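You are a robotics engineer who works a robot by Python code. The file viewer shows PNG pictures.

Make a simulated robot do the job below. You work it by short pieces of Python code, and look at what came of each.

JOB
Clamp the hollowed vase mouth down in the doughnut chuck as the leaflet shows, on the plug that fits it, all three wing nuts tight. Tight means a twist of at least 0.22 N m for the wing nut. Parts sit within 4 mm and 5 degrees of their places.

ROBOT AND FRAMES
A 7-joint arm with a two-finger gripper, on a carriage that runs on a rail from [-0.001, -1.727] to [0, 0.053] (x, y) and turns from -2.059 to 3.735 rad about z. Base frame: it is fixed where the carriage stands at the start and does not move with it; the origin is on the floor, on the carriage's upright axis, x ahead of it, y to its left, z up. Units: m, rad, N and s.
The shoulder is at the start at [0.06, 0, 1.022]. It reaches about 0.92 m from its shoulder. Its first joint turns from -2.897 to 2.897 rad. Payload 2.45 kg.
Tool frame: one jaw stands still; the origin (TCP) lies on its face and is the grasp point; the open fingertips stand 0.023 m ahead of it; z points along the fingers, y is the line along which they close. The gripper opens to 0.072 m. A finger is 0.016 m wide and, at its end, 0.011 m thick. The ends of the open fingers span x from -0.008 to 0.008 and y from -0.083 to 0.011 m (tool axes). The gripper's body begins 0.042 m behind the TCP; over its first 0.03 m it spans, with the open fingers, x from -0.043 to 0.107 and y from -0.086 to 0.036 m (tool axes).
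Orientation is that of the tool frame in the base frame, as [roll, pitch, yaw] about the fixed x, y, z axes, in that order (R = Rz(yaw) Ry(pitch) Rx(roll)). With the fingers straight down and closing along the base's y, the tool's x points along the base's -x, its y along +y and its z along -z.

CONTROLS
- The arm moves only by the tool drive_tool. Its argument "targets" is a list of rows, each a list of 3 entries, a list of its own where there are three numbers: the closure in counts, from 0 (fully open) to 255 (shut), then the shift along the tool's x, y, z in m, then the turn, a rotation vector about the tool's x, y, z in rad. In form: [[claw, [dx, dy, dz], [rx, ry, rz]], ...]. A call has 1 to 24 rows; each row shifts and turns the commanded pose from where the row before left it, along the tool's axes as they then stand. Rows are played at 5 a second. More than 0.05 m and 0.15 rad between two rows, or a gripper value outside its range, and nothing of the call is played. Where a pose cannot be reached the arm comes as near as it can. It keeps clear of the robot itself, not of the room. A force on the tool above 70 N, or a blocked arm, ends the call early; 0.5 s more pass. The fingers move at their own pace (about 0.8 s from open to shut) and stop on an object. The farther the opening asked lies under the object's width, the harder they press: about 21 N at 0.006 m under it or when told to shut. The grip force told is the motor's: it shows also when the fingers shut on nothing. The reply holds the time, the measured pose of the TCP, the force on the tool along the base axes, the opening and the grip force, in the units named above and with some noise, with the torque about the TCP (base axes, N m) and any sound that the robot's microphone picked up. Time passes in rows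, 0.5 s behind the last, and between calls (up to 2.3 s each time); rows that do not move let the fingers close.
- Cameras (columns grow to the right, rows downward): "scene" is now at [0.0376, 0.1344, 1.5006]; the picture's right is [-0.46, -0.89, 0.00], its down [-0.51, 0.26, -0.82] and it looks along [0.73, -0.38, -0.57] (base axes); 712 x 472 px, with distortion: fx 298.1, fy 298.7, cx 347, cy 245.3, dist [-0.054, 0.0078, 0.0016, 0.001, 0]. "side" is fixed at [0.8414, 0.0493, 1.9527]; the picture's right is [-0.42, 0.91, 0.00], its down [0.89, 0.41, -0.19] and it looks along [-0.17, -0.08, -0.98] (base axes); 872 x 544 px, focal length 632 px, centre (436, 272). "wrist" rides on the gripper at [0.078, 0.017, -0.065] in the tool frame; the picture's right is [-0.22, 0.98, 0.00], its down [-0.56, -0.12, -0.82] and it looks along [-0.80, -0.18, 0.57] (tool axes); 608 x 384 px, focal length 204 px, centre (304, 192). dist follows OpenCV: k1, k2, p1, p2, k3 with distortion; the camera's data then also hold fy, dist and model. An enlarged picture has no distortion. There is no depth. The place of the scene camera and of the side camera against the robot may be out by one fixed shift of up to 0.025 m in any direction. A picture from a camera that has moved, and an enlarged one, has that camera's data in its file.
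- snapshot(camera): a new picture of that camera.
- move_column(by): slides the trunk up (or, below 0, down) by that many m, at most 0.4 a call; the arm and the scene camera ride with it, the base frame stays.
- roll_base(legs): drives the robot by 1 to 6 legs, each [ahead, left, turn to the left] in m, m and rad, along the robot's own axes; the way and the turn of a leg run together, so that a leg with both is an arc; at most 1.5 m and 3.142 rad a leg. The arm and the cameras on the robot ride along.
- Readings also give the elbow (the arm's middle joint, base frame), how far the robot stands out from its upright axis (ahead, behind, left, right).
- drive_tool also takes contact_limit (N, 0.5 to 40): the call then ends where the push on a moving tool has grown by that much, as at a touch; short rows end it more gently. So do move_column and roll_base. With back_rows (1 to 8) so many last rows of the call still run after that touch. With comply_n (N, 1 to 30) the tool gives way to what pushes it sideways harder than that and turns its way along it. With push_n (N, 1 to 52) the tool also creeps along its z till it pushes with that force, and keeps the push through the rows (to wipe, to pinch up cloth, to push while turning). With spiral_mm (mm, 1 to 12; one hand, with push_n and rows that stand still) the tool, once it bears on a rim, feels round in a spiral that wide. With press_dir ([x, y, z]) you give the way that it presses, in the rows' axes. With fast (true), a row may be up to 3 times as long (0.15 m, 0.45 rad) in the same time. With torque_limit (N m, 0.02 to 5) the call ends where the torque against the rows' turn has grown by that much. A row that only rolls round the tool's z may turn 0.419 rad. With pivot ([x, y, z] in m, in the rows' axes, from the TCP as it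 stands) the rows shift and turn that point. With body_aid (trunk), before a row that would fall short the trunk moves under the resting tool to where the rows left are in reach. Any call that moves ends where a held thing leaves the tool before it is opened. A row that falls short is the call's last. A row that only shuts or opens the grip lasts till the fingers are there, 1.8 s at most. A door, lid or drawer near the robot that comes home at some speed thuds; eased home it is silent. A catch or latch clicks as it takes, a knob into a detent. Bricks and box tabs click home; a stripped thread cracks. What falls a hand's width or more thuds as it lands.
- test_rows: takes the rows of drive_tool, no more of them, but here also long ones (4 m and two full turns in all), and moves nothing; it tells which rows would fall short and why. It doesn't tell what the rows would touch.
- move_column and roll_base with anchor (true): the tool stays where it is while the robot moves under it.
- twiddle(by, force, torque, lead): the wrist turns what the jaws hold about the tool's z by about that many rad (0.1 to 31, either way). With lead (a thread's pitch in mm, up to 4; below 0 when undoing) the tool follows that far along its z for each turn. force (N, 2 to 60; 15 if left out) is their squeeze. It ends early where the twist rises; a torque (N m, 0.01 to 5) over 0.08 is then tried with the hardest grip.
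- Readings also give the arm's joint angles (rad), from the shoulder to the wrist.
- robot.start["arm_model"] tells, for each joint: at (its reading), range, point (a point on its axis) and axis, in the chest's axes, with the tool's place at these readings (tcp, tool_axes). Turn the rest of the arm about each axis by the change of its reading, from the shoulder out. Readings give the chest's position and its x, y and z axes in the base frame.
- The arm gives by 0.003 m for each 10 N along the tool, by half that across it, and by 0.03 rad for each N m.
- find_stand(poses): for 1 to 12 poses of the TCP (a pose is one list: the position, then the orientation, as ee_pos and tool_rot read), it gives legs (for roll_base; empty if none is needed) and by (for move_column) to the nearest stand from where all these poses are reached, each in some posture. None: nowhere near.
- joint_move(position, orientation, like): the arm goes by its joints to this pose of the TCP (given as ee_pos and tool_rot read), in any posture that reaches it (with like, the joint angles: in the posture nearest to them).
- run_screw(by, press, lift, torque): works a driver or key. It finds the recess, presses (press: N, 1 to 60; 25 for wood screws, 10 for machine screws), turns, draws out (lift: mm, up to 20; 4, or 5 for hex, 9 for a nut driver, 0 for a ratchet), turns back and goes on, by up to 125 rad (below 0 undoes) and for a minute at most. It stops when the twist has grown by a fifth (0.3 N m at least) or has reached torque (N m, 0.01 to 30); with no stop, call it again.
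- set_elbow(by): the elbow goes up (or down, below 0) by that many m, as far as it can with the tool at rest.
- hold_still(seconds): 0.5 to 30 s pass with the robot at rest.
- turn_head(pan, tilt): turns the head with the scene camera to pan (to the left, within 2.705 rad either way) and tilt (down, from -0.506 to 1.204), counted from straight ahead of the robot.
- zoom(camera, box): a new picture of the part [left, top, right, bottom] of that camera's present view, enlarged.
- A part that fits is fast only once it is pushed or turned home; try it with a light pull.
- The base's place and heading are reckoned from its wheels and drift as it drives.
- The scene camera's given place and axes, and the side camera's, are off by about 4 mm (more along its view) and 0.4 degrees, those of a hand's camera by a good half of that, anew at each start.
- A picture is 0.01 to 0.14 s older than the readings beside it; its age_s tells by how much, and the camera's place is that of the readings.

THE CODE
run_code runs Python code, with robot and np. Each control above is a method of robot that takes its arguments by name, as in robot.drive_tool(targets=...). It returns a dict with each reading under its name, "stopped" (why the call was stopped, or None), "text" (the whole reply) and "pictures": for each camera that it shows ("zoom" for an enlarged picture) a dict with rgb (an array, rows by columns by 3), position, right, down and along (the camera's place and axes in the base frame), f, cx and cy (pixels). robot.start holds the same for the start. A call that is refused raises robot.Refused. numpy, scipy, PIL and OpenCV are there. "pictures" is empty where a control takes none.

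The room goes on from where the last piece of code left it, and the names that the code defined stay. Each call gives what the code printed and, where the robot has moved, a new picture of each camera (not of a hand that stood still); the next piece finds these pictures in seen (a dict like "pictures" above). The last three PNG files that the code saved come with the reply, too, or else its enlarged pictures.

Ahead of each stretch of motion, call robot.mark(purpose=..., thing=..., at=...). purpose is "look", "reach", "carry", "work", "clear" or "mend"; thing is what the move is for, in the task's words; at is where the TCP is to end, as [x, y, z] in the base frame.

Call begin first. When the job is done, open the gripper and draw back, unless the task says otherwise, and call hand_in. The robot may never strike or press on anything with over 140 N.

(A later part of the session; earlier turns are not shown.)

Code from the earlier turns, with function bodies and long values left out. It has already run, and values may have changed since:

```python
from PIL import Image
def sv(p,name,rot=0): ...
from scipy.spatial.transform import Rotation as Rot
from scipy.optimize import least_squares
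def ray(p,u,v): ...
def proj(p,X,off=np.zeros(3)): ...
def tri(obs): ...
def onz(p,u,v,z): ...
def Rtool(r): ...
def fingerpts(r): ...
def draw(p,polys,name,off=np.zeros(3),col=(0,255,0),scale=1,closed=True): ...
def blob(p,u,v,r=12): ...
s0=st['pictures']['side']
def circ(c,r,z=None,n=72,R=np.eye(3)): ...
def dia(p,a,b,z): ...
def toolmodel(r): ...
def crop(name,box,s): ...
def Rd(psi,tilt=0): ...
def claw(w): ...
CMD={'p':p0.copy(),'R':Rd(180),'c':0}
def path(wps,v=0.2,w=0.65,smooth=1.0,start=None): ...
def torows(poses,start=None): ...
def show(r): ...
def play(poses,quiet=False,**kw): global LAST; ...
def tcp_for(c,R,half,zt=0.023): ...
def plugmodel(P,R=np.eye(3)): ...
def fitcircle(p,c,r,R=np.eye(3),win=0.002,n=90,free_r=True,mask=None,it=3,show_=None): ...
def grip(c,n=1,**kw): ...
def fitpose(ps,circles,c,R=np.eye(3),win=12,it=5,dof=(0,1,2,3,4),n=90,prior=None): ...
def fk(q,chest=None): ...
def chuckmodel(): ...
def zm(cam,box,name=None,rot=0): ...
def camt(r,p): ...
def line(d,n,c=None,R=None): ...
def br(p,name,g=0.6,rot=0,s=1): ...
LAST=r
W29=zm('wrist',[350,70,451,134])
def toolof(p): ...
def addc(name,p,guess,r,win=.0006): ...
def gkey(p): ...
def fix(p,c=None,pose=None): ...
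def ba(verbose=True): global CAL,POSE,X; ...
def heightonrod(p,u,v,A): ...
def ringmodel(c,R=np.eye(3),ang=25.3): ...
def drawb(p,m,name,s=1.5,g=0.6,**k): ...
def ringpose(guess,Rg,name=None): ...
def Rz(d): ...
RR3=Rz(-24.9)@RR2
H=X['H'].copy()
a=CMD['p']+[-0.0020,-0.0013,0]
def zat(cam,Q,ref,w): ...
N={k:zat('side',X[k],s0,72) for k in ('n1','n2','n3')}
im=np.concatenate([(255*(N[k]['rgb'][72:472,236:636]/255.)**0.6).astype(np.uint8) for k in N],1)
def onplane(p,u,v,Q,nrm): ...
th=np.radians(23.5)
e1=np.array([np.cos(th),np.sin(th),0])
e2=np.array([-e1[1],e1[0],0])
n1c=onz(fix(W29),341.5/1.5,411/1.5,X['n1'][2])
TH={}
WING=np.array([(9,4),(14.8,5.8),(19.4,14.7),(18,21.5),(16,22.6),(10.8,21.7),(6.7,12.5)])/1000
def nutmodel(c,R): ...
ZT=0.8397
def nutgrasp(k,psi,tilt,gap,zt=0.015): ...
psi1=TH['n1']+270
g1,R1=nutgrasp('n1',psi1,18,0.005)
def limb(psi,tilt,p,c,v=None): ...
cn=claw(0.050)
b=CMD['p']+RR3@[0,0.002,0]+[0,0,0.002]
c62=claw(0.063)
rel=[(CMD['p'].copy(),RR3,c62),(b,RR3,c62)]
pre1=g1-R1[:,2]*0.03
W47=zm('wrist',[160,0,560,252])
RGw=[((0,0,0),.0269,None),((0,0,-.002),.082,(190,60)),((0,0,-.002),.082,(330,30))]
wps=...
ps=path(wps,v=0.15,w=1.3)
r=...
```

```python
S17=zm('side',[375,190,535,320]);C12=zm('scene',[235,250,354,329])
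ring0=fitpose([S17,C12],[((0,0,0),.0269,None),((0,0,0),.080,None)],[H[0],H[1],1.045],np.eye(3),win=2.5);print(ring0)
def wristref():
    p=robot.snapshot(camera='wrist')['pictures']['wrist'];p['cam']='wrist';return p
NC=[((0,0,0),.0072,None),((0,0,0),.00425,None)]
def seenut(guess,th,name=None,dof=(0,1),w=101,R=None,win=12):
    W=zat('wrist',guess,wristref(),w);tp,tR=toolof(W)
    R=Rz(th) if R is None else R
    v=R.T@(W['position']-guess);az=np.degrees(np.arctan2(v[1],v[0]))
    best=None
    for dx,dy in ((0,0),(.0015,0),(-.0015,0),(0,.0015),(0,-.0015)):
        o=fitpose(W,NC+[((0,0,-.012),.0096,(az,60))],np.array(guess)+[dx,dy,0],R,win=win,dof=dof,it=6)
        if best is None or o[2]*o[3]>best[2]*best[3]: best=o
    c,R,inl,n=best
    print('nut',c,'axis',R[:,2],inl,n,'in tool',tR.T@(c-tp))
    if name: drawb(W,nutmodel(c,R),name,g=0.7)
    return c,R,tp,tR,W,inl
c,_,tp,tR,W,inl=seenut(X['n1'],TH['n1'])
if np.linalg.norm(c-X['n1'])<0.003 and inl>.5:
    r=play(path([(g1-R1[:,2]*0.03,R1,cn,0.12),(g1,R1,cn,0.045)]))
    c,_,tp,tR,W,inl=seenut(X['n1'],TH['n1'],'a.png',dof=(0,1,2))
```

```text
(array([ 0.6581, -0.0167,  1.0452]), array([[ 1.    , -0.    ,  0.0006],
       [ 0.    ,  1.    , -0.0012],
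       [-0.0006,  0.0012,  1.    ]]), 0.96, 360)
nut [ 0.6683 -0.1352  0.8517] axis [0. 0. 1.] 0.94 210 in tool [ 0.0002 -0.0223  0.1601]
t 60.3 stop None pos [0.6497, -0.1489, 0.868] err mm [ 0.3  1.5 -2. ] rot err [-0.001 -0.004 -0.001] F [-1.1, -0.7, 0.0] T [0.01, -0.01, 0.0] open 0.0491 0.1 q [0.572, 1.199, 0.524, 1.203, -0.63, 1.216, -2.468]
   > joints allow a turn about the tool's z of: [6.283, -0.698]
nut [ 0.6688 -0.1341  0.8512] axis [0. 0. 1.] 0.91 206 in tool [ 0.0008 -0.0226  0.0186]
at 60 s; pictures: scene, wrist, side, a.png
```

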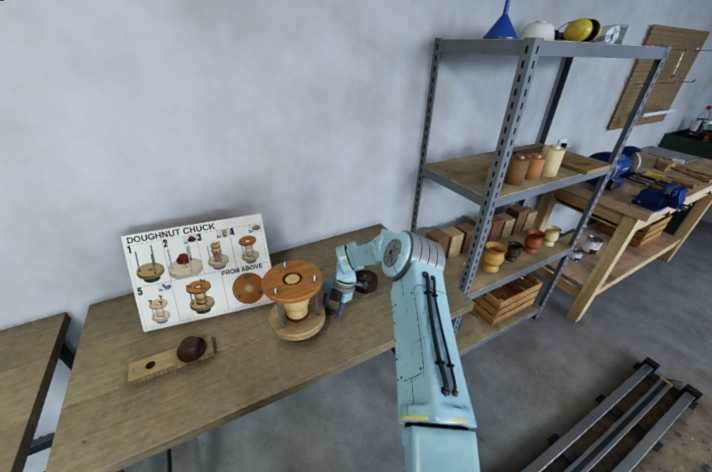

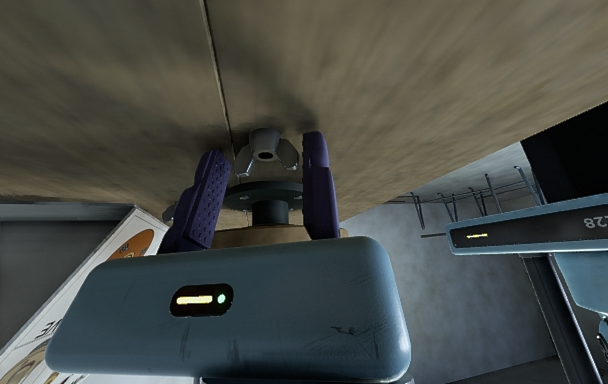

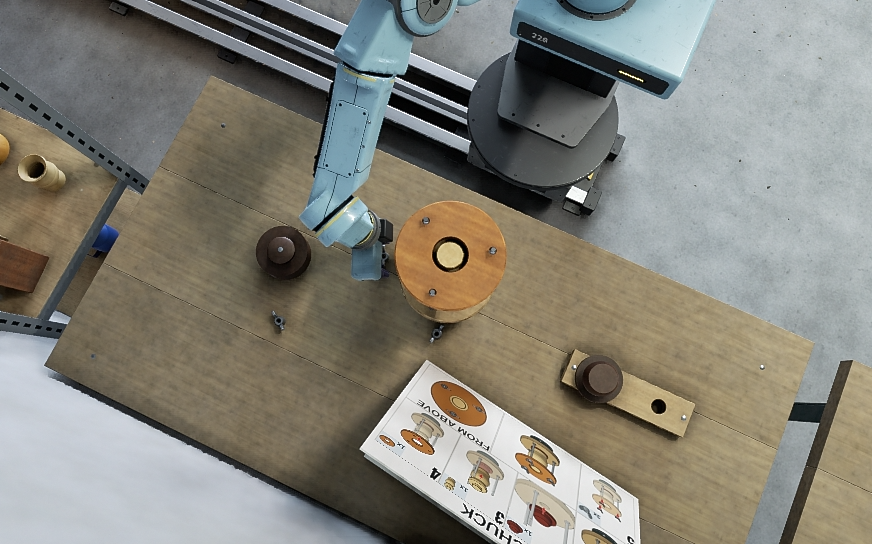

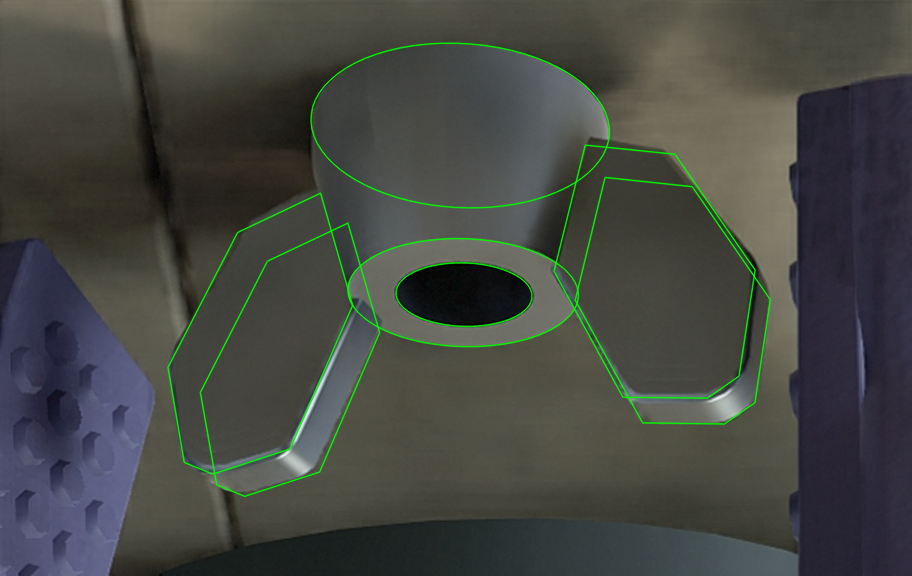

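```python
cg=claw(0.030)
ct=tR.T@(c-tp)
g=CMD['p']+R1@[0,ct[1]+0.0198,0]
r=play([(g,R1,claw(0.044)),(g,R1,claw(0.044)),(g,R1,cg)])
c,Rn,tp,tR,W,inl=seenut(c,TH['n1'],'a.png',dof=(0,1,2,3,4))
nut_t=tR.T@(c-tp);nut_R=tR.T@Rn
ZR=1.0574
def over(k,R,gap): return np.array([X[k][0],X[k][1],ZR+0.012+gap])-R@nut_t
hv=over('C',R1,0.010)
if 0.034<r['opening']<0.040 and Rn[2,2]>0.998:
    robot.mark(purpose='carry',thing='first wing nut',at=[round(float(a),4) for a in over('C',R1,-0.002)])
    ps=path([(g-R1[:,2]*0.012,R1,cg,0.06),(g-R1[:,2]*0.13,R1,cg),(np.array([0.685,-0.165,1.115]),R1,cg),(hv+[0,0,0.012],R1,cg,0.15),(hv,R1,cg,0.03)],v=0.18)
    r=play(ps)
    tp=np.array(r['ee_pos']);tR=Rtool(r)
    c,Rn,tp,tR,W,inl=seenut(tp+tR@nut_t,0,dof=(0,1,2,3,4),R=tR@nut_R,w=130)
    drawb(W,nutmodel(c,Rn)+[circ(X['C'],.003)],'b.png',g=0.7)
```

```text
t 61.4 stop None pos [0.6514, -0.1476, 0.8681] err mm [-0.6  1.6 -1.9] rot err [ 0.001 -0.007 -0.005] F [-0.9, 0.0, 0.0] T [0.0, 0.01, 0.04] open 0.0376 21.2 q [0.567, 1.204, 0.522, 1.189, -0.63, 1.225, -2.47]
   > mean force: [0.28, -0.22, -0.21]
   > joints allow a turn about the tool's z of: [6.283, -0.698]
nut [ 0.6675 -0.1346  0.8511] axis [ 0.0034 -0.0036  1.    ] 0.94 205 in tool [ 0.0003 -0.0191  0.0186]
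t 65.3 stop None pos [0.7055, -0.0292, 1.0959] err mm [-0.6  0.3 -1.3] rot err [-0.    -0.005 -0.005] F [-0.8, 0.4, 0.2] T [0.06, 0.03, -0.03] open 0.0376 20.2 q [0.323, 0.986, 0.548, 0.883, -0.714, 1.778, -2.498]
   > joints allow a turn about the tool's z of: [6.283, -0.524]
nut [ 0.7225 -0.0143  1.0784] axis [ 0.0007 -0.0031  1.    ] 0.92 209 in tool [ 0.0003 -0.0191  0.0186]
at 65 s; pictures: scene, wrist, side, a.png, b.png
```

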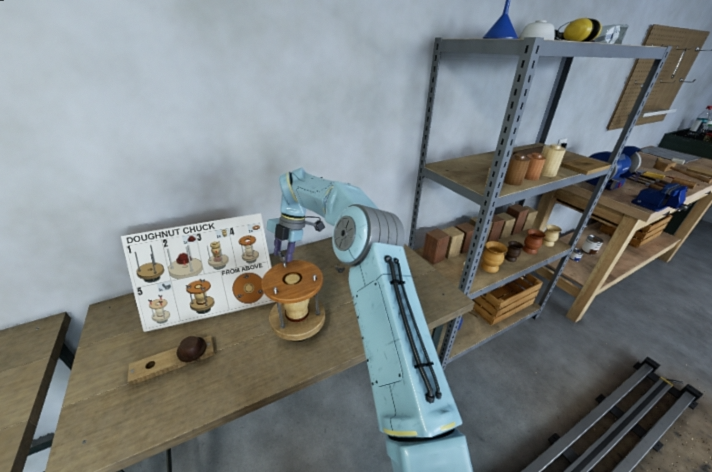

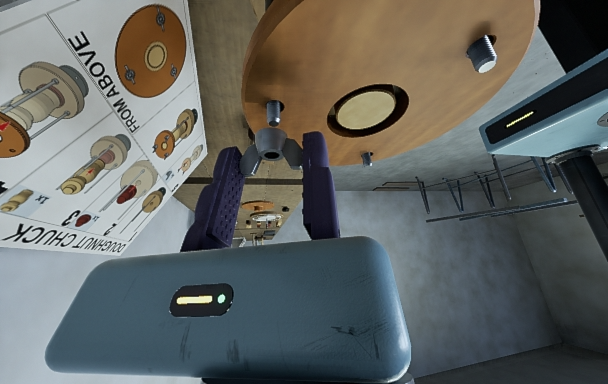

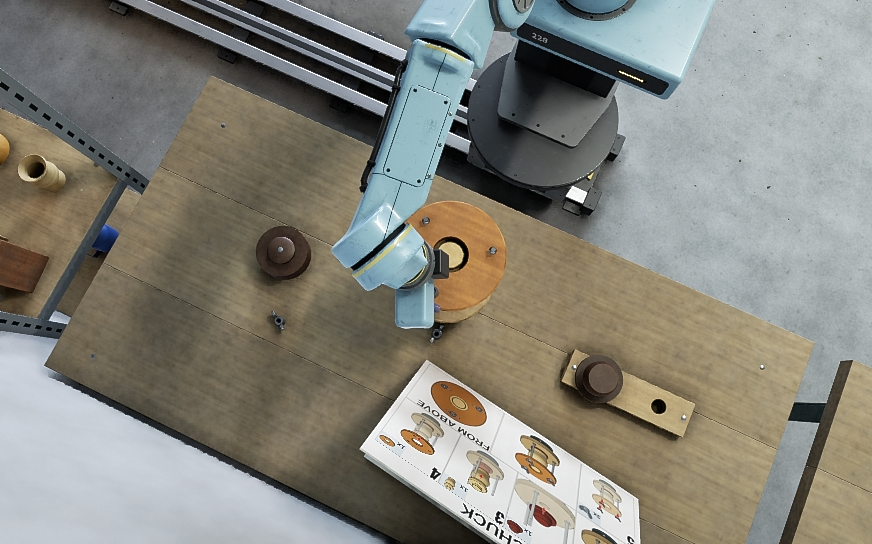

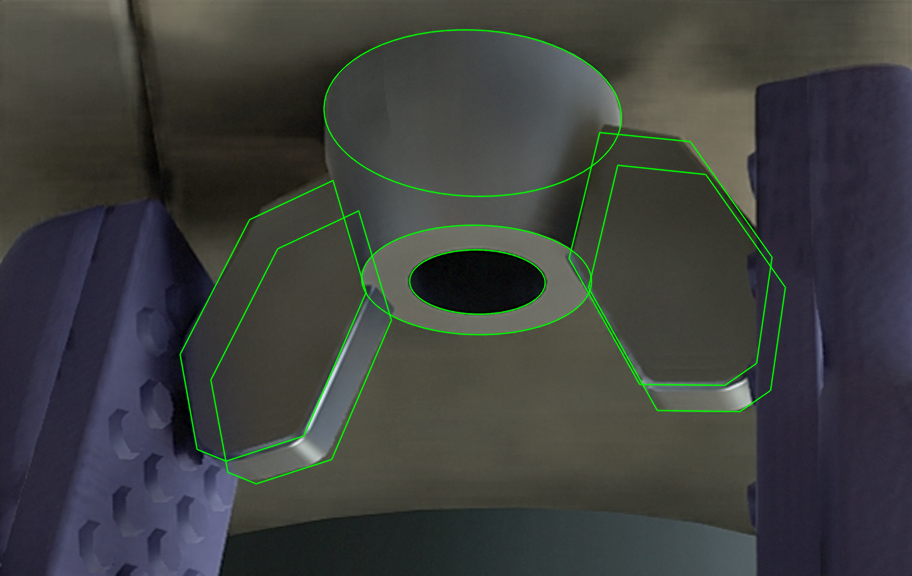

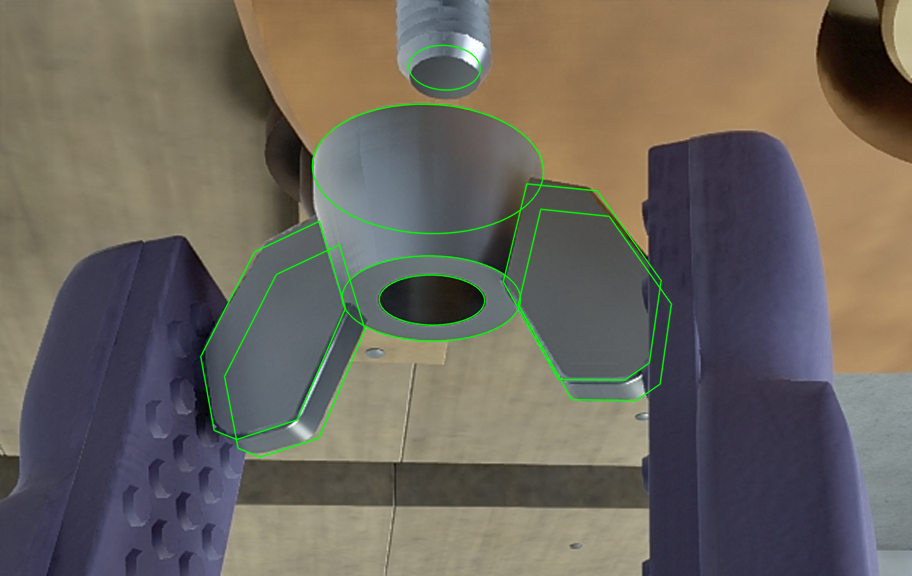

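```python
def locate(keys,name=None,ring=None):
    ref=wristref();obs=[];ims=[]
    for k in keys:
        W=zat('wrist',X[k],ref,101);best=None
        for dx in(-.002,0,.002):
            for dy in(-.002,0,.002):
                v=W['position']-X[k];az=np.degrees(np.arctan2(v[1],v[0]))
                o=fitpose(W,[((0,0,0),.003,None),((0,0,-.002),.004,(az+90,12)),((0,0,-.002),.004,(az-90,12))],X[k]+[dx,dy,0],win=7,dof=(0,1),it=4)
                if best is None or o[2]*o[3]>best[2]*best[3]: best=o
        uv=proj(fix(W),best[0])[0];obs.append((k,W,uv));print(' rod',k,(best[0]-X[k])*1000,best[2:])
        drawb(W,[circ(best[0],.003)],'tmp.jpg',s=1);im=Image.open('tmp.jpg');ims.append(np.array(im.crop((int(uv[0])-100,int(uv[1])-100,int(uv[0])+100,int(uv[1])+100))))
    if name: Image.fromarray(np.concatenate(ims,1)).save(name)
    s=least_squares(lambda t:np.concatenate([proj(fix(W),X[k]+t)[0]-uv for k,W,uv in obs]),np.zeros(3),x_scale=.001)
    print(' shift mm',s.x*1000,'res px',np.round(s.fun,1))
    k,W,uv=obs[0]
    return onz(fix(W),*uv,X[k][2]+s.x[2]),s.x
tip,sh=locate('CAB','a.png')
print('nut bottom - tip (mm)',(c-0.012*Rn[:,2]-tip)*1000)
Wr=zm('wrist',[230,0,550,202]);print(fitpose(Wr,[((0,0,0),.0269,None),((0,0,0),.080,(100,110))],ring0[0],win=4,dof=(0,1,2))[0]-ring0[0])
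C13=zm('scene',[230,225,349,304]);drawb(C13,nutmodel(c-sh,Rn)+[circ(X['C'],.003)],'b.png',s=3,g=0.8);crop('b.png',(700,400,1400,1000),1)
```

```text
rod C [-0.1516  1.3555  0.    ] (1.0, 102)
 rod A [-0.406   0.8564  0.    ] (0.96, 102)
 rod B [-0.1916  1.9773  0.    ] (0.87, 89)
 shift mm [0.0771 0.6616 0.432 ] res px [-1.7 -0.8 -0.3  1.2  3.2 -1.1]
nut bottom - tip (mm) [1.398  1.4751 8.5446]
[-0.0002  0.001   0.0001]
at 65 s; pictures: a.png, b.png
```

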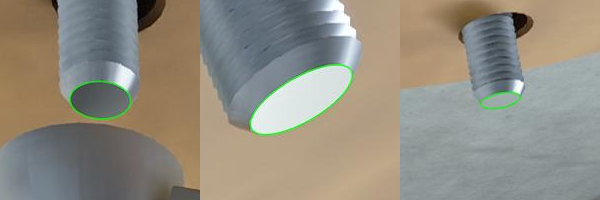

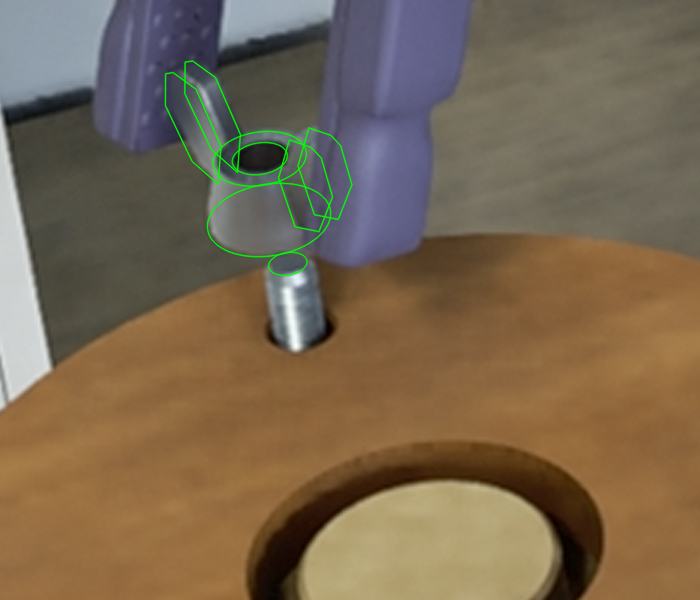

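```python
RGW=lambda az:[((0,0,0),.0269,None),((0,0,0),.080,None)]
def ringshift(box=[230,0,550,202],guess=np.zeros(3)):
    Wr=zm('wrist',box);o=fitpose(Wr,[((0,0,0),.0269,None),((0,0,0),.080,(100,110))],ring0[0]+guess,win=5,dof=(0,1,2));print(' ring shift',(o[0]-ring0[0])*1000,o[2:]);return o[0]-ring0[0]
rs0=ringshift();tip_rel=tip-rs0
d=tip-(c-0.012*Rn[:,2]);d[2]=0
a=CMD['p']+d
r=play([(a+[0,0,-z],R1,cg) for z in (0.002,0.0045,0.006)])
c,Rn,tp,tR,W,inl=seenut(np.array(r['ee_pos'])+Rtool(r)@nut_t,0,dof=(0,1,2,3,4),R=Rtool(r)@nut_R,w=130)
rs=ringshift();tip=tip_rel+rs;e=c-0.012*Rn[:,2]-tip;print('nut bottom - tip (mm)',e*1000)
drawb(W,nutmodel(c,Rn)+[circ(tip,.003),circ(tip-[0,0,.008],.004)],'a.png',g=0.7)
if np.linalg.norm(e[:2])<0.0015:
    a=CMD['p']-[e[0],e[1],0]
    r=play([(a+[0,0,-z],R1,cg) for z in np.arange(0.001,e[2]+0.008,0.0012)],contact_limit=4)
    c,Rn,tp,tR,W,inl=seenut(np.array(r['ee_pos'])+Rtool(r)@nut_t,0,dof=(0,1,2,3,4),R=Rtool(r)@nut_R,w=130)
    rs=ringshift();tip=tip_rel+rs;e=c-0.012*Rn[:,2]-tip;print('nut bottom - tip (mm)',e*1000)
    drawb(W,nutmodel(c,Rn)+[circ(tip,.003),circ(tip-[0,0,.008],.004)],'b.png',g=0.7)
```

```text
ring shift [-0.216   1.0164  0.0546] (0.92, 142)
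t 66.2 stop None pos [0.7045, -0.029, 1.0894] err mm [-0.2  2.  -1.8] rot err [-0.    -0.005 -0.005] F [1.1, 0.7, -0.3] T [0.0, 0.0, 0.01] open 0.0376 20.2 q [0.332, 0.984, 0.552, 0.908, -0.703, 1.751, -2.485]
   > joints allow a turn about the tool's z of: [6.283, -0.524]
nut [ 0.7205 -0.0156  1.0716] axis [ 0.001  -0.0033  1.    ] 0.91 208 in tool [ 0.0003 -0.0192  0.0186]
 ring shift [-0.6888  0.431  -0.4106] (0.92, 142)
nut bottom - tip (mm) [-0.1311  0.7208  2.2829]
t 68.2 stop None pos [0.7056, -0.0294, 1.0813] err mm [ 0.7  2.3 -0.5] rot err [ 0.004 -0.006 -0.002] F [2.8, 3.9, 0.1] T [0.05, -0.07, 0.02] open 0.0376 21.0 q [0.337, 0.99, 0.553, 0.923, -0.695, 1.723, -2.477]
   > joints allow a turn about the tool's z of: [6.283, -0.524]
nut [ 0.7203 -0.0158  1.0648] axis [ 0.0093 -0.0413  0.9991] 0.93 208 in tool [ 0.0002 -0.0192  0.0186]
 ring shift [-0.8134  1.3054  0.8059] (0.98, 139)
nut bottom - tip (mm) [-0.3336  0.1928 -5.7501]
at 68 s; pictures: scene, wrist, side, a.png, b.png
```

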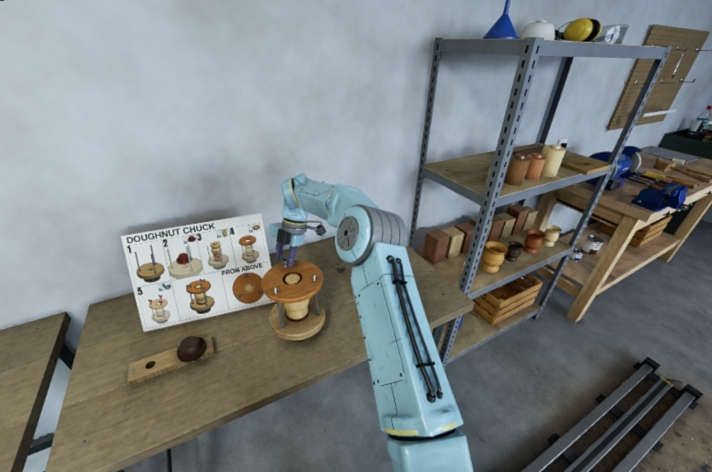

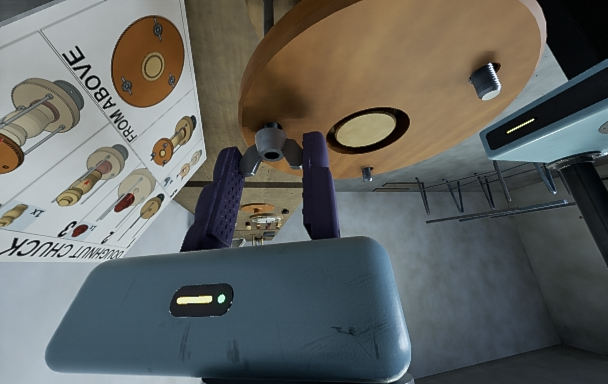

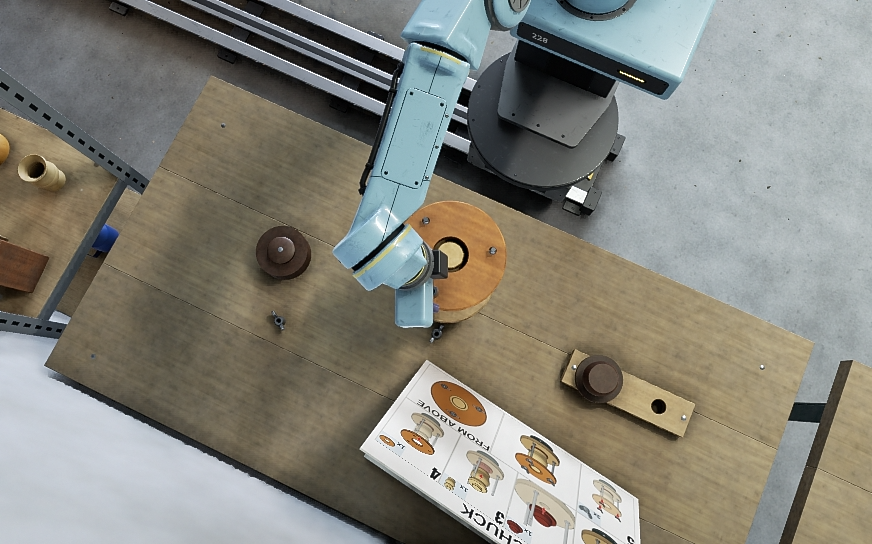

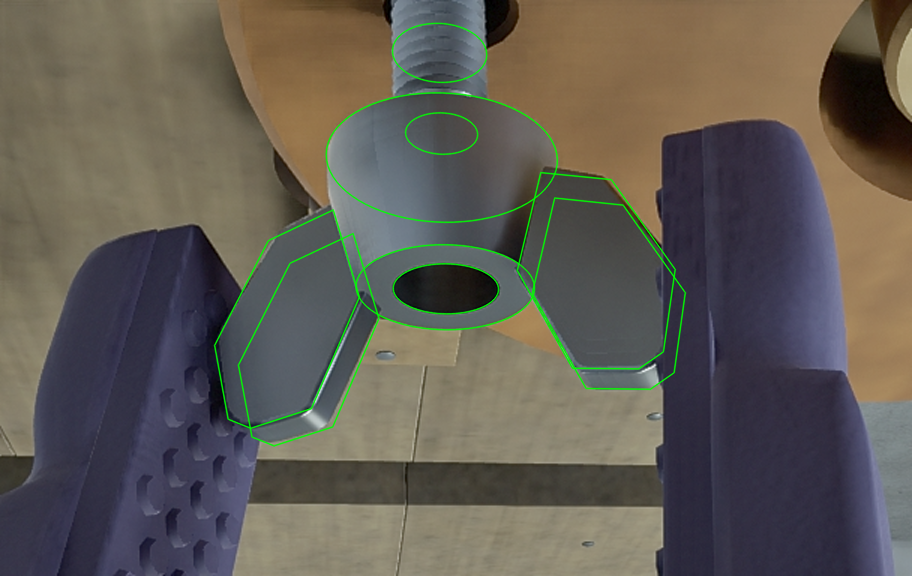

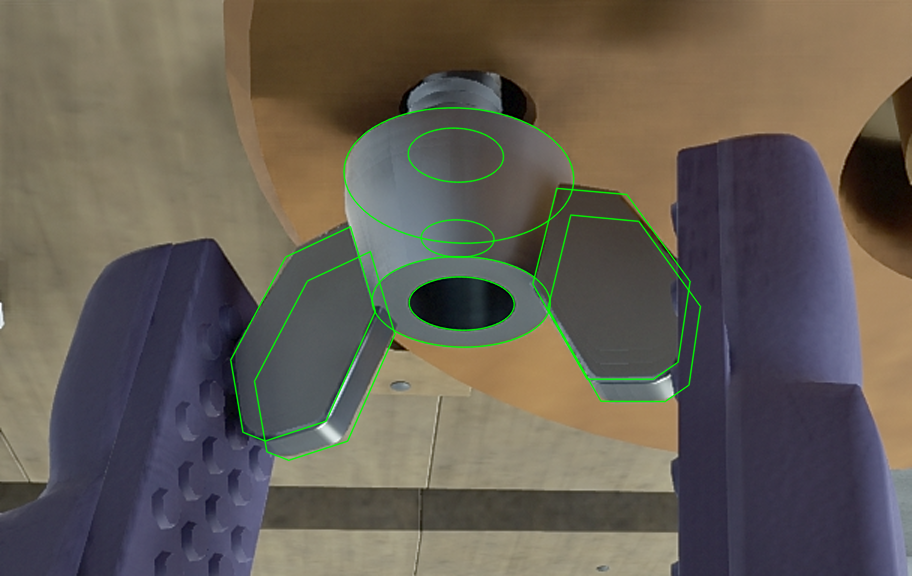

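```python
nut_t=tR.T@(c-tp);nut_R=tR.T@Rn
R1b=Rd(psi1,16.2);pv=nut_t-0.009*nut_R[:,2]
a=CMD['p']+R1@pv-R1b@pv+[0.0005,0.0007,0]
ps=[(a+[0,0,-z],R1b,cg) for z in (0.0008,0.0016,0.0024,0.0032)]
r=play(ps+[ps[-1]],contact_limit=6)
def nutstate(name=None):
    global c,Rn,tp,tR,e,W
    r=LAST
    c,Rn,tp,tR,W,inl=seenut(np.array(r['ee_pos'])+Rtool(r)@nut_t,0,dof=(0,1,2,3,4),R=Rtool(r)@nut_R,w=130)
    rs=ringshift();tip=tip_rel+rs;e=c-0.012*Rn[:,2]-tip;print('nut bottom - tip (mm)',e*1000)
    if name: drawb(W,nutmodel(c,Rn)+[circ(tip,.003),circ(tip-[0,0,.008],.004)],name,g=0.7)
nutstate('a.png')
```

```text
t 69.4 stop None pos [0.7046, -0.0285, 1.0801] err mm [-0.4  1.7  1.3] rot err [ 0.001 -0.002  0.001] F [1.1, 0.9, 2.6] T [0.03, -0.01, 0.01] open 0.0376 20.7 q [0.33, 0.981, 0.545, 0.939, -0.703, 1.696, -2.457]
   > joints allow a turn about the tool's z of: [6.283, -0.698]
nut [ 0.7214 -0.0147  1.0622] axis [-0.0017 -0.0027  1.    ] 0.92 209 in tool [ 0.0001 -0.0191  0.019 ]
 ring shift [0.095  1.8137 0.0909] (0.97, 139)
nut bottom - tip (mm) [-0.      0.2823 -7.6531]
at 69 s; pictures: scene, wrist, side, a.png
```

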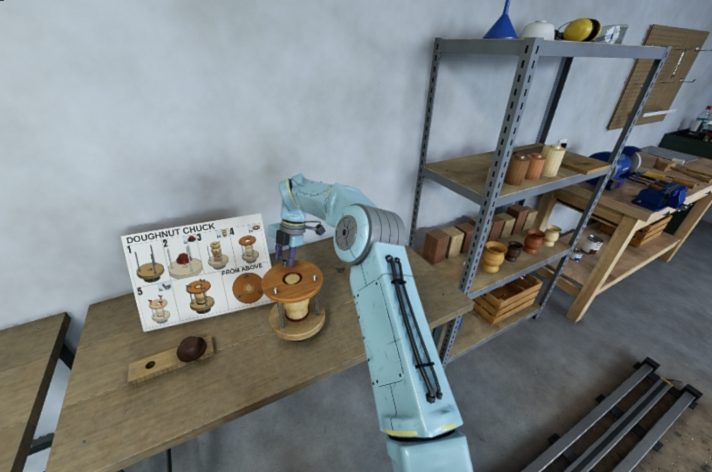

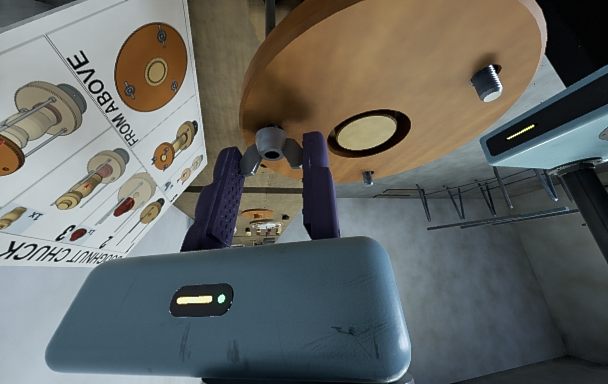

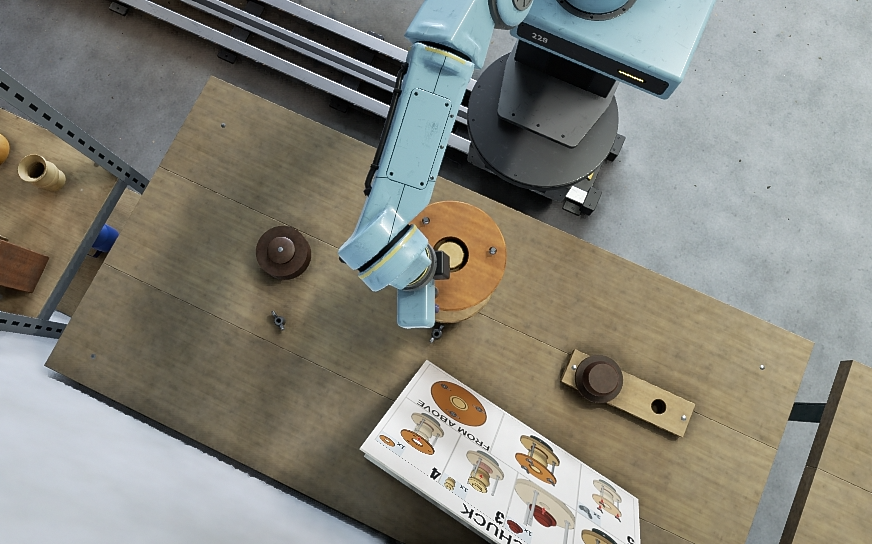

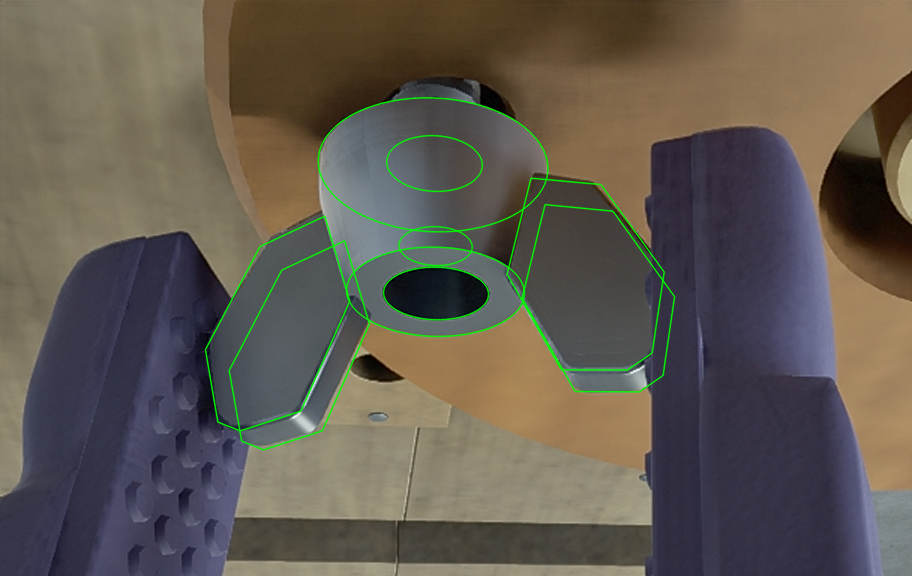

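```python
nut_t=tR.T@(c-tp);nut_R=tR.T@Rn
cc=CMD['p']+CMD['R']@nut_t;print('cmd nut centre',cc,cc-X['C'])
def arc(deg,dz,n,shift=(0,0),cl=None,start=None,t=None):
    s=start or CMD;t=nut_t if t is None else t
    c0=s['p']+s['R']@t;out=[]
    w=np.ones(n);w[0]=w[-1]=0.6;u=np.cumsum(w)/w.sum()
    for f in u:
        R=Rz(-deg*f)@s['R'];out.append((c0+np.array([shift[0],shift[1],-dz])*f-R@t,R,s['c'] if cl is None else cl))
    return out
print(robot.test_rows(targets=torows(arc(200,.001,24)))['text'])
robot.mark(purpose='work',thing='first wing nut',at=[round(float(a),4) for a in arc(180,.001,24)[-1][0]])
r=play(arc(90,0.0005,12),torque_limit=0.2)
def nutlook(name=None):
    r=LAST
    return seenut(np.array(r['ee_pos'])+Rtool(r)@nut_t,0,name,dof=(0,1,2,3,4),R=Rtool(r)@nut_R,w=130)
c,Rn,tp,tR,W,inl=nutlook('a.png')
```

```text
cmd nut centre [ 0.7202 -0.0175  1.0604] [-0.001 -0.001  0.003]
every row is in reach
t 72.5 stop None pos [0.7081, -0.0021, 1.0795] err mm [0.6 0.2 1.2] rot err [-0.004 -0.005 -0.002] F [1.2, -0.5, 2.9] T [0.01, 0.01, -0.01] open 0.0376 20.7 q [0.14, 0.74, 0.18, 1.347, -0.25, 0.934, -0.698]
   > joints allow a turn about the tool's z of: [5.236, -2.793]
nut [ 0.7211 -0.0149  1.0622] axis [-0.0033  0.0025  1.    ] 0.91 210 in tool [ 0.0001 -0.0191  0.0186]
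at 72 s; pictures: scene, wrist, side, a.png
```

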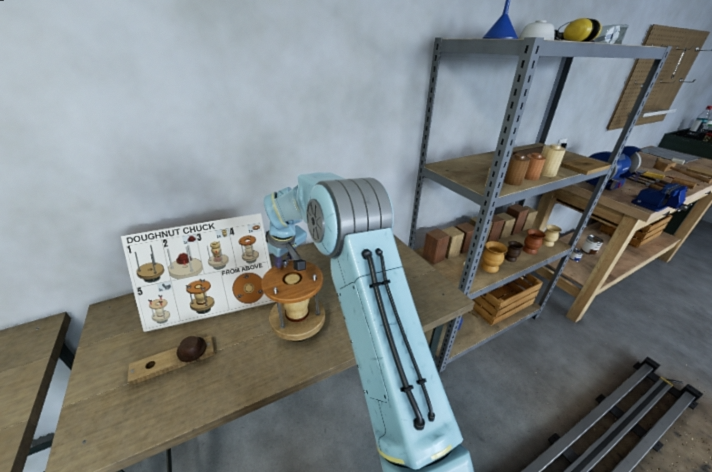

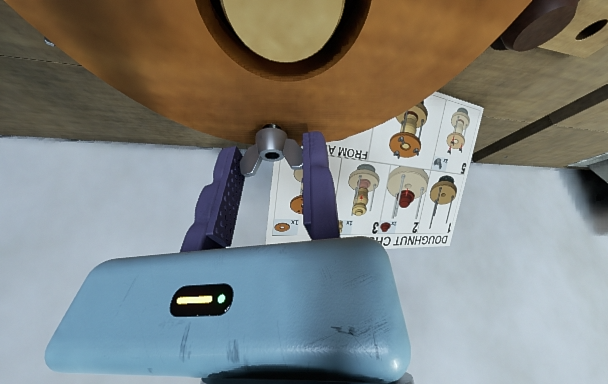

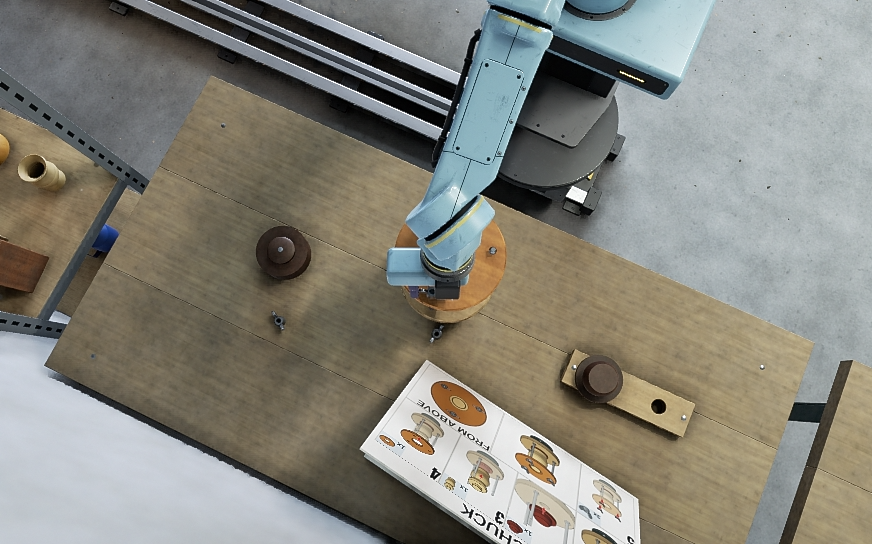

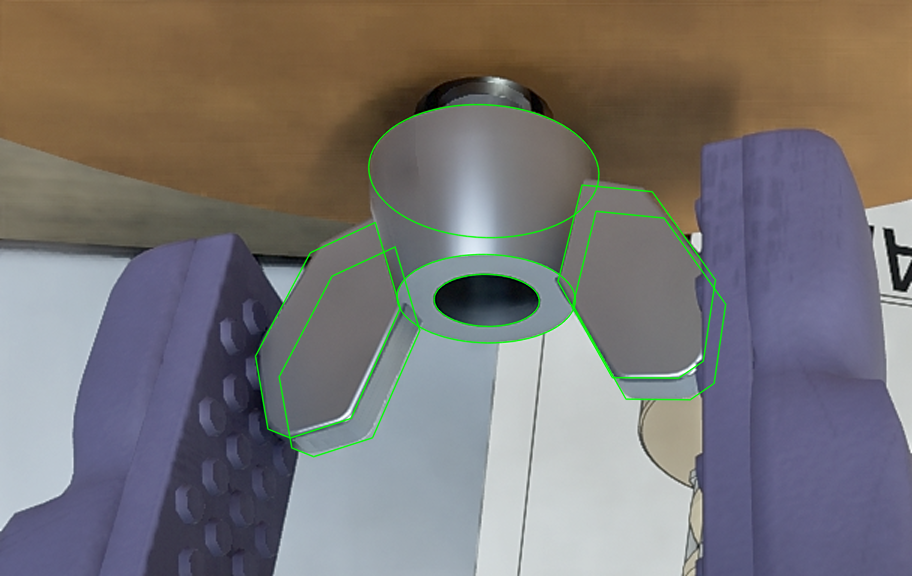

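```python
ps=arc(115,0.0005,15);print(robot.test_rows(targets=torows(ps))['text'])
r=play(ps,torque_limit=0.2)
c,Rn,tp,tR,W,inl=nutlook('a.png')
def ringfit(guess,name=None,dof=(0,1,2,3,4)):
    Wl=zm('wrist',[0,0,304,192]);Wr=zm('wrist',[304,0,608,192]);best=None
    for dz in (0,.001,-.001):
        o=fitpose([Wl,Wr],[((0,0,0),.0269,None),((0,0,0),.080,None)],guess+[0,0,dz],win=5,dof=dof,n=180)
        if best is None or o[2]*o[3]>best[2]*best[3]: best=o
    if name:
        ims=[]
        for W_ in (Wl,Wr): drawb(W_,[circ(best[0],.0269,R=best[1]),circ(best[0],.08,R=best[1])],'tmp.jpg',s=1,g=.8);ims.append(np.array(Image.open('tmp.jpg')))
        Image.fromarray(np.concatenate(ims,1)).save(name)
    return best
def gap(k,c,name=None):
    o=ringfit(ring0[0]+np.r_[(c-X[k])[:2],0],name)
    g=(c-o[0])@o[1][:,2]-0.012
    print('  gap mm',round(g*1000,2),'ring',o[0],'tilt',o[1][:2,2],o[2:],'nut-ring xy err',((c-o[0])-(X[k]-ring0[0]))[:2]*1000);return g
gap('C',c,'b.png')
```

```text
every row is in reach
t 76.8 stop None pos [0.7388, -0.0124, 1.0803] err mm [-0.6  0.1  2.5] rot err [-0.001 -0.002 -0.004] F [1.2, -1.6, 1.9] T [0.01, 0.09, 0.0] open 0.0376 20.2 q [-0.267, 1.026, -0.581, 0.857, -0.258, 1.585, 1.004]
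   > joints allow a turn about the tool's z of: [3.142, -4.363]
nut [ 0.7207 -0.0173  1.0606] axis [0.0015 0.0036 1.    ] 0.9 210 in tool [-0.     -0.0191  0.0184]
  gap mm 4.16 ring [ 0.6576 -0.0175  1.0445] tilt [0.0021 0.0001] (0.88, 304) nut-ring xy err [-0.0121 -0.024 ]
at 77 s; pictures: scene, wrist, side, a.png, b.png
```

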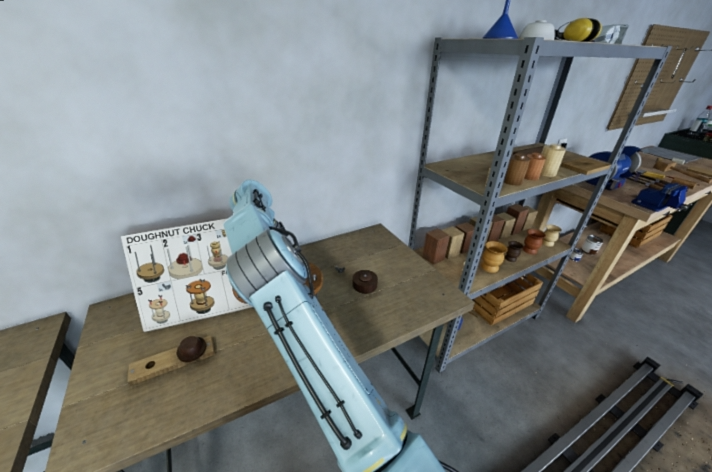

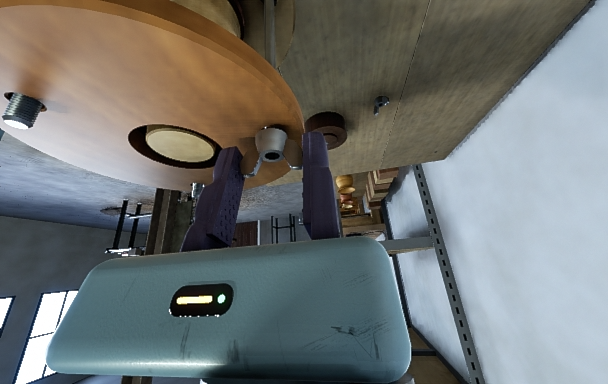

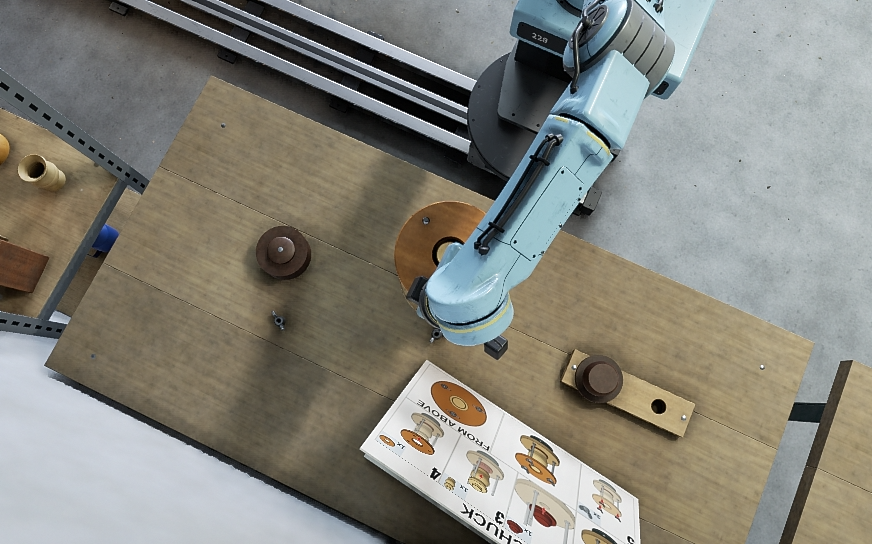

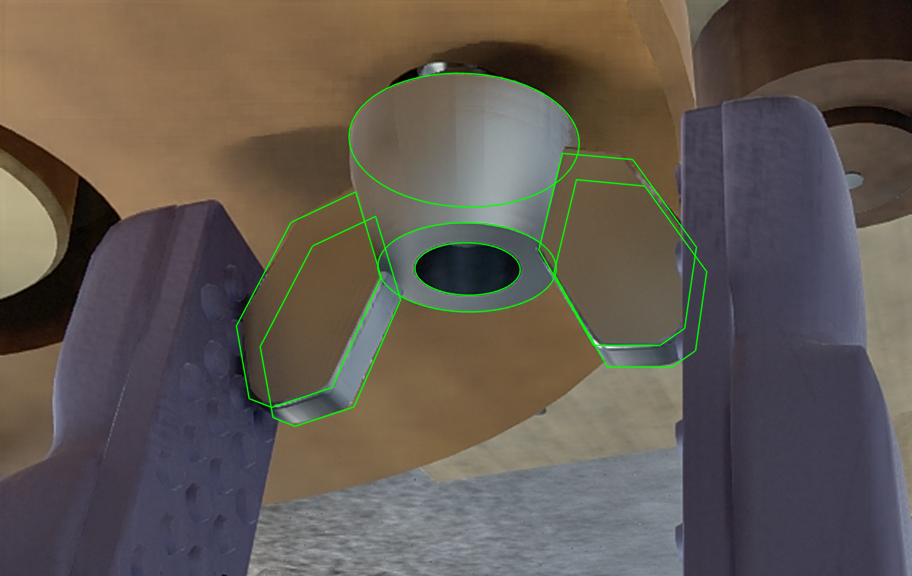

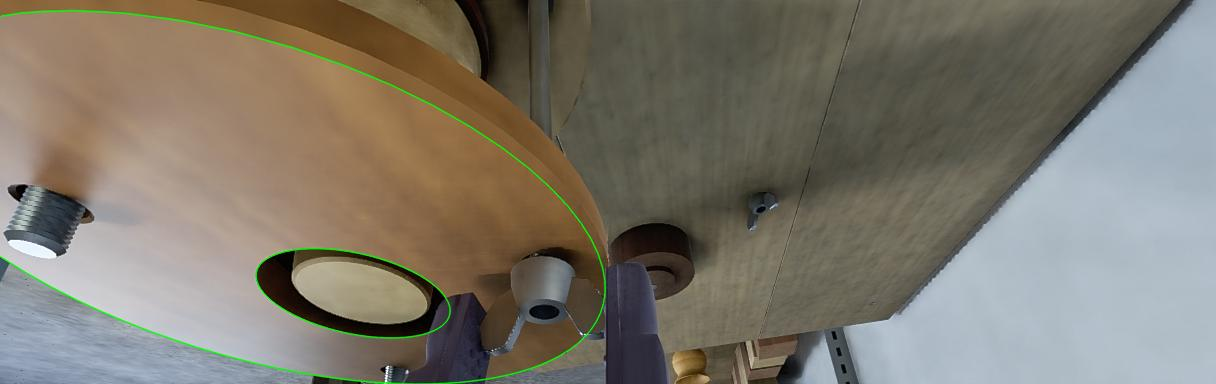

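```python
OP=0.0055;NT=np.array([0,-0.0191,0.0186]);NTO=NT-[0,OP,0]
def psi_of(R): return np.degrees(np.arctan2(R[1,1],R[0,1]))+90
def upright_back(cen,tilt0,deg,psi0,n=12):
    p0_,R0_=CMD['p'].copy(),CMD['R'].copy()
    ps=[(p0_,R0_,cn),(p0_+R0_@[0,OP,0]+[0,0,0.001],R0_,cn)]
    c0=ps[-1][0]+R0_@NTO
    w=np.ones(n);w[0]=w[-1]=0.45;w[1]=w[-2]=0.85;u=np.cumsum(w)/w.sum()
    for f in u:
        R=Rd(psi0+deg*f,tilt0*(1-f));ps.append((c0+(cen-c0)*f-R@NTO,R,cn))
    return ps
def pivcall(rows,piv,**kw):
    global LAST
    r=robot.drive_tool(targets=rows,pivot=[float(a) for a in piv],**kw);LAST=r
    piv=np.array(piv);R=CMD['R'];q=CMD['p']+R@piv
    for c_,d,w in rows:
        q=q+R@d;R=R@Rot.from_rotvec(w).as_matrix()
    if r['stopped']:
        e=Rot.from_matrix(R.T@Rtool(r)).as_rotvec()[2];R=R@Rot.from_rotvec([0,0,e]).as_matrix()
    CMD.update(p=q-R@piv,R=R,c=rows[-1][0]);show(r);return r
def rolls(c_,ang,step=0.41):
    n=max(1,int(np.ceil(abs(ang)/step+0.3)));w=np.ones(n)
    if n>2 and abs(ang)/(n-0.8)<=step: w[0]=w[-1]=0.6
    return [[c_,[0,0,0],[0,0,round(float(a),6)]] for a in w/w.sum()*ang]
def twist(r):
    arm=Rtool(r)@NT;T=np.array(r['wrist_torque'])-np.cross(arm,r['wrist_force']);return round(float(T[2]),3)
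def turn(deg=180,lim=0.2,dxy=(0,0),dz=0.0,step=0.41):
    d=CMD['R'].T@[dxy[0],dxy[1],-dz]+[0,-OP,0]
    r=pivcall([[cn,[float(a) for a in d],[0,0,0]],[cg,[0,0,0],[0,0,0]]]+rolls(cg,np.radians(deg),step),NT*[1,1,0],torque_limit=lim)
    print('   twist',twist(r),'psi',round(psi_of(Rtool(r)),1));return r
def back(deg=180,dz=0.000625):
    return pivcall([[cn,[0,0,0],[0,0,0]],[cn,[0,OP,dz],[0,0,0]]]+rolls(cn,-np.radians(deg)),NTO*[1,1,0])
CEN={'C':np.array([0.7205,-0.0173,1.0605])}
r=play(upright_back(CEN['C'],16.2,180,psi1-205),fast=True)
def openlook(k,name=None):
    r=LAST;global c,Rn,tp,tR
    c,Rn,tp,tR,W,inl=seenut(np.array(r['ee_pos'])+Rtool(r)@(NTO if CMD['c']==cn else NT),psi_of(Rtool(r))-90,name,dof=(0,1,2),w=130)
    return gap(k,c)
g_=openlook('C','a.png')
```

```text
t 80.3 stop None pos [0.6967, -0.0158, 1.0787] err mm [ 0.8  1.4 -0.4] rot err [-0.004 -0.003  0.002] F [0.2, 0.1, 0.0] T [-0.02, 0.0, 0.02] open 0.0498 0.0 q [0.166, 0.834, 0.286, 1.155, -0.63, 1.396, -1.845]
   > joints allow a turn about the tool's z of: [6.283, -1.222]
nut [ 0.7201 -0.0162  1.0621] axis [0. 0. 1.] 0.89 207 in tool [ 0.0011 -0.0243  0.0165]
  gap mm 4.22 ring [ 0.6569 -0.0164  1.0458] tilt [-0.0007  0.001 ] (0.97, 276) nut-ring xy err [ 0.0816 -0.0732]
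at 80 s; pictures: scene, wrist, side, a.png
```

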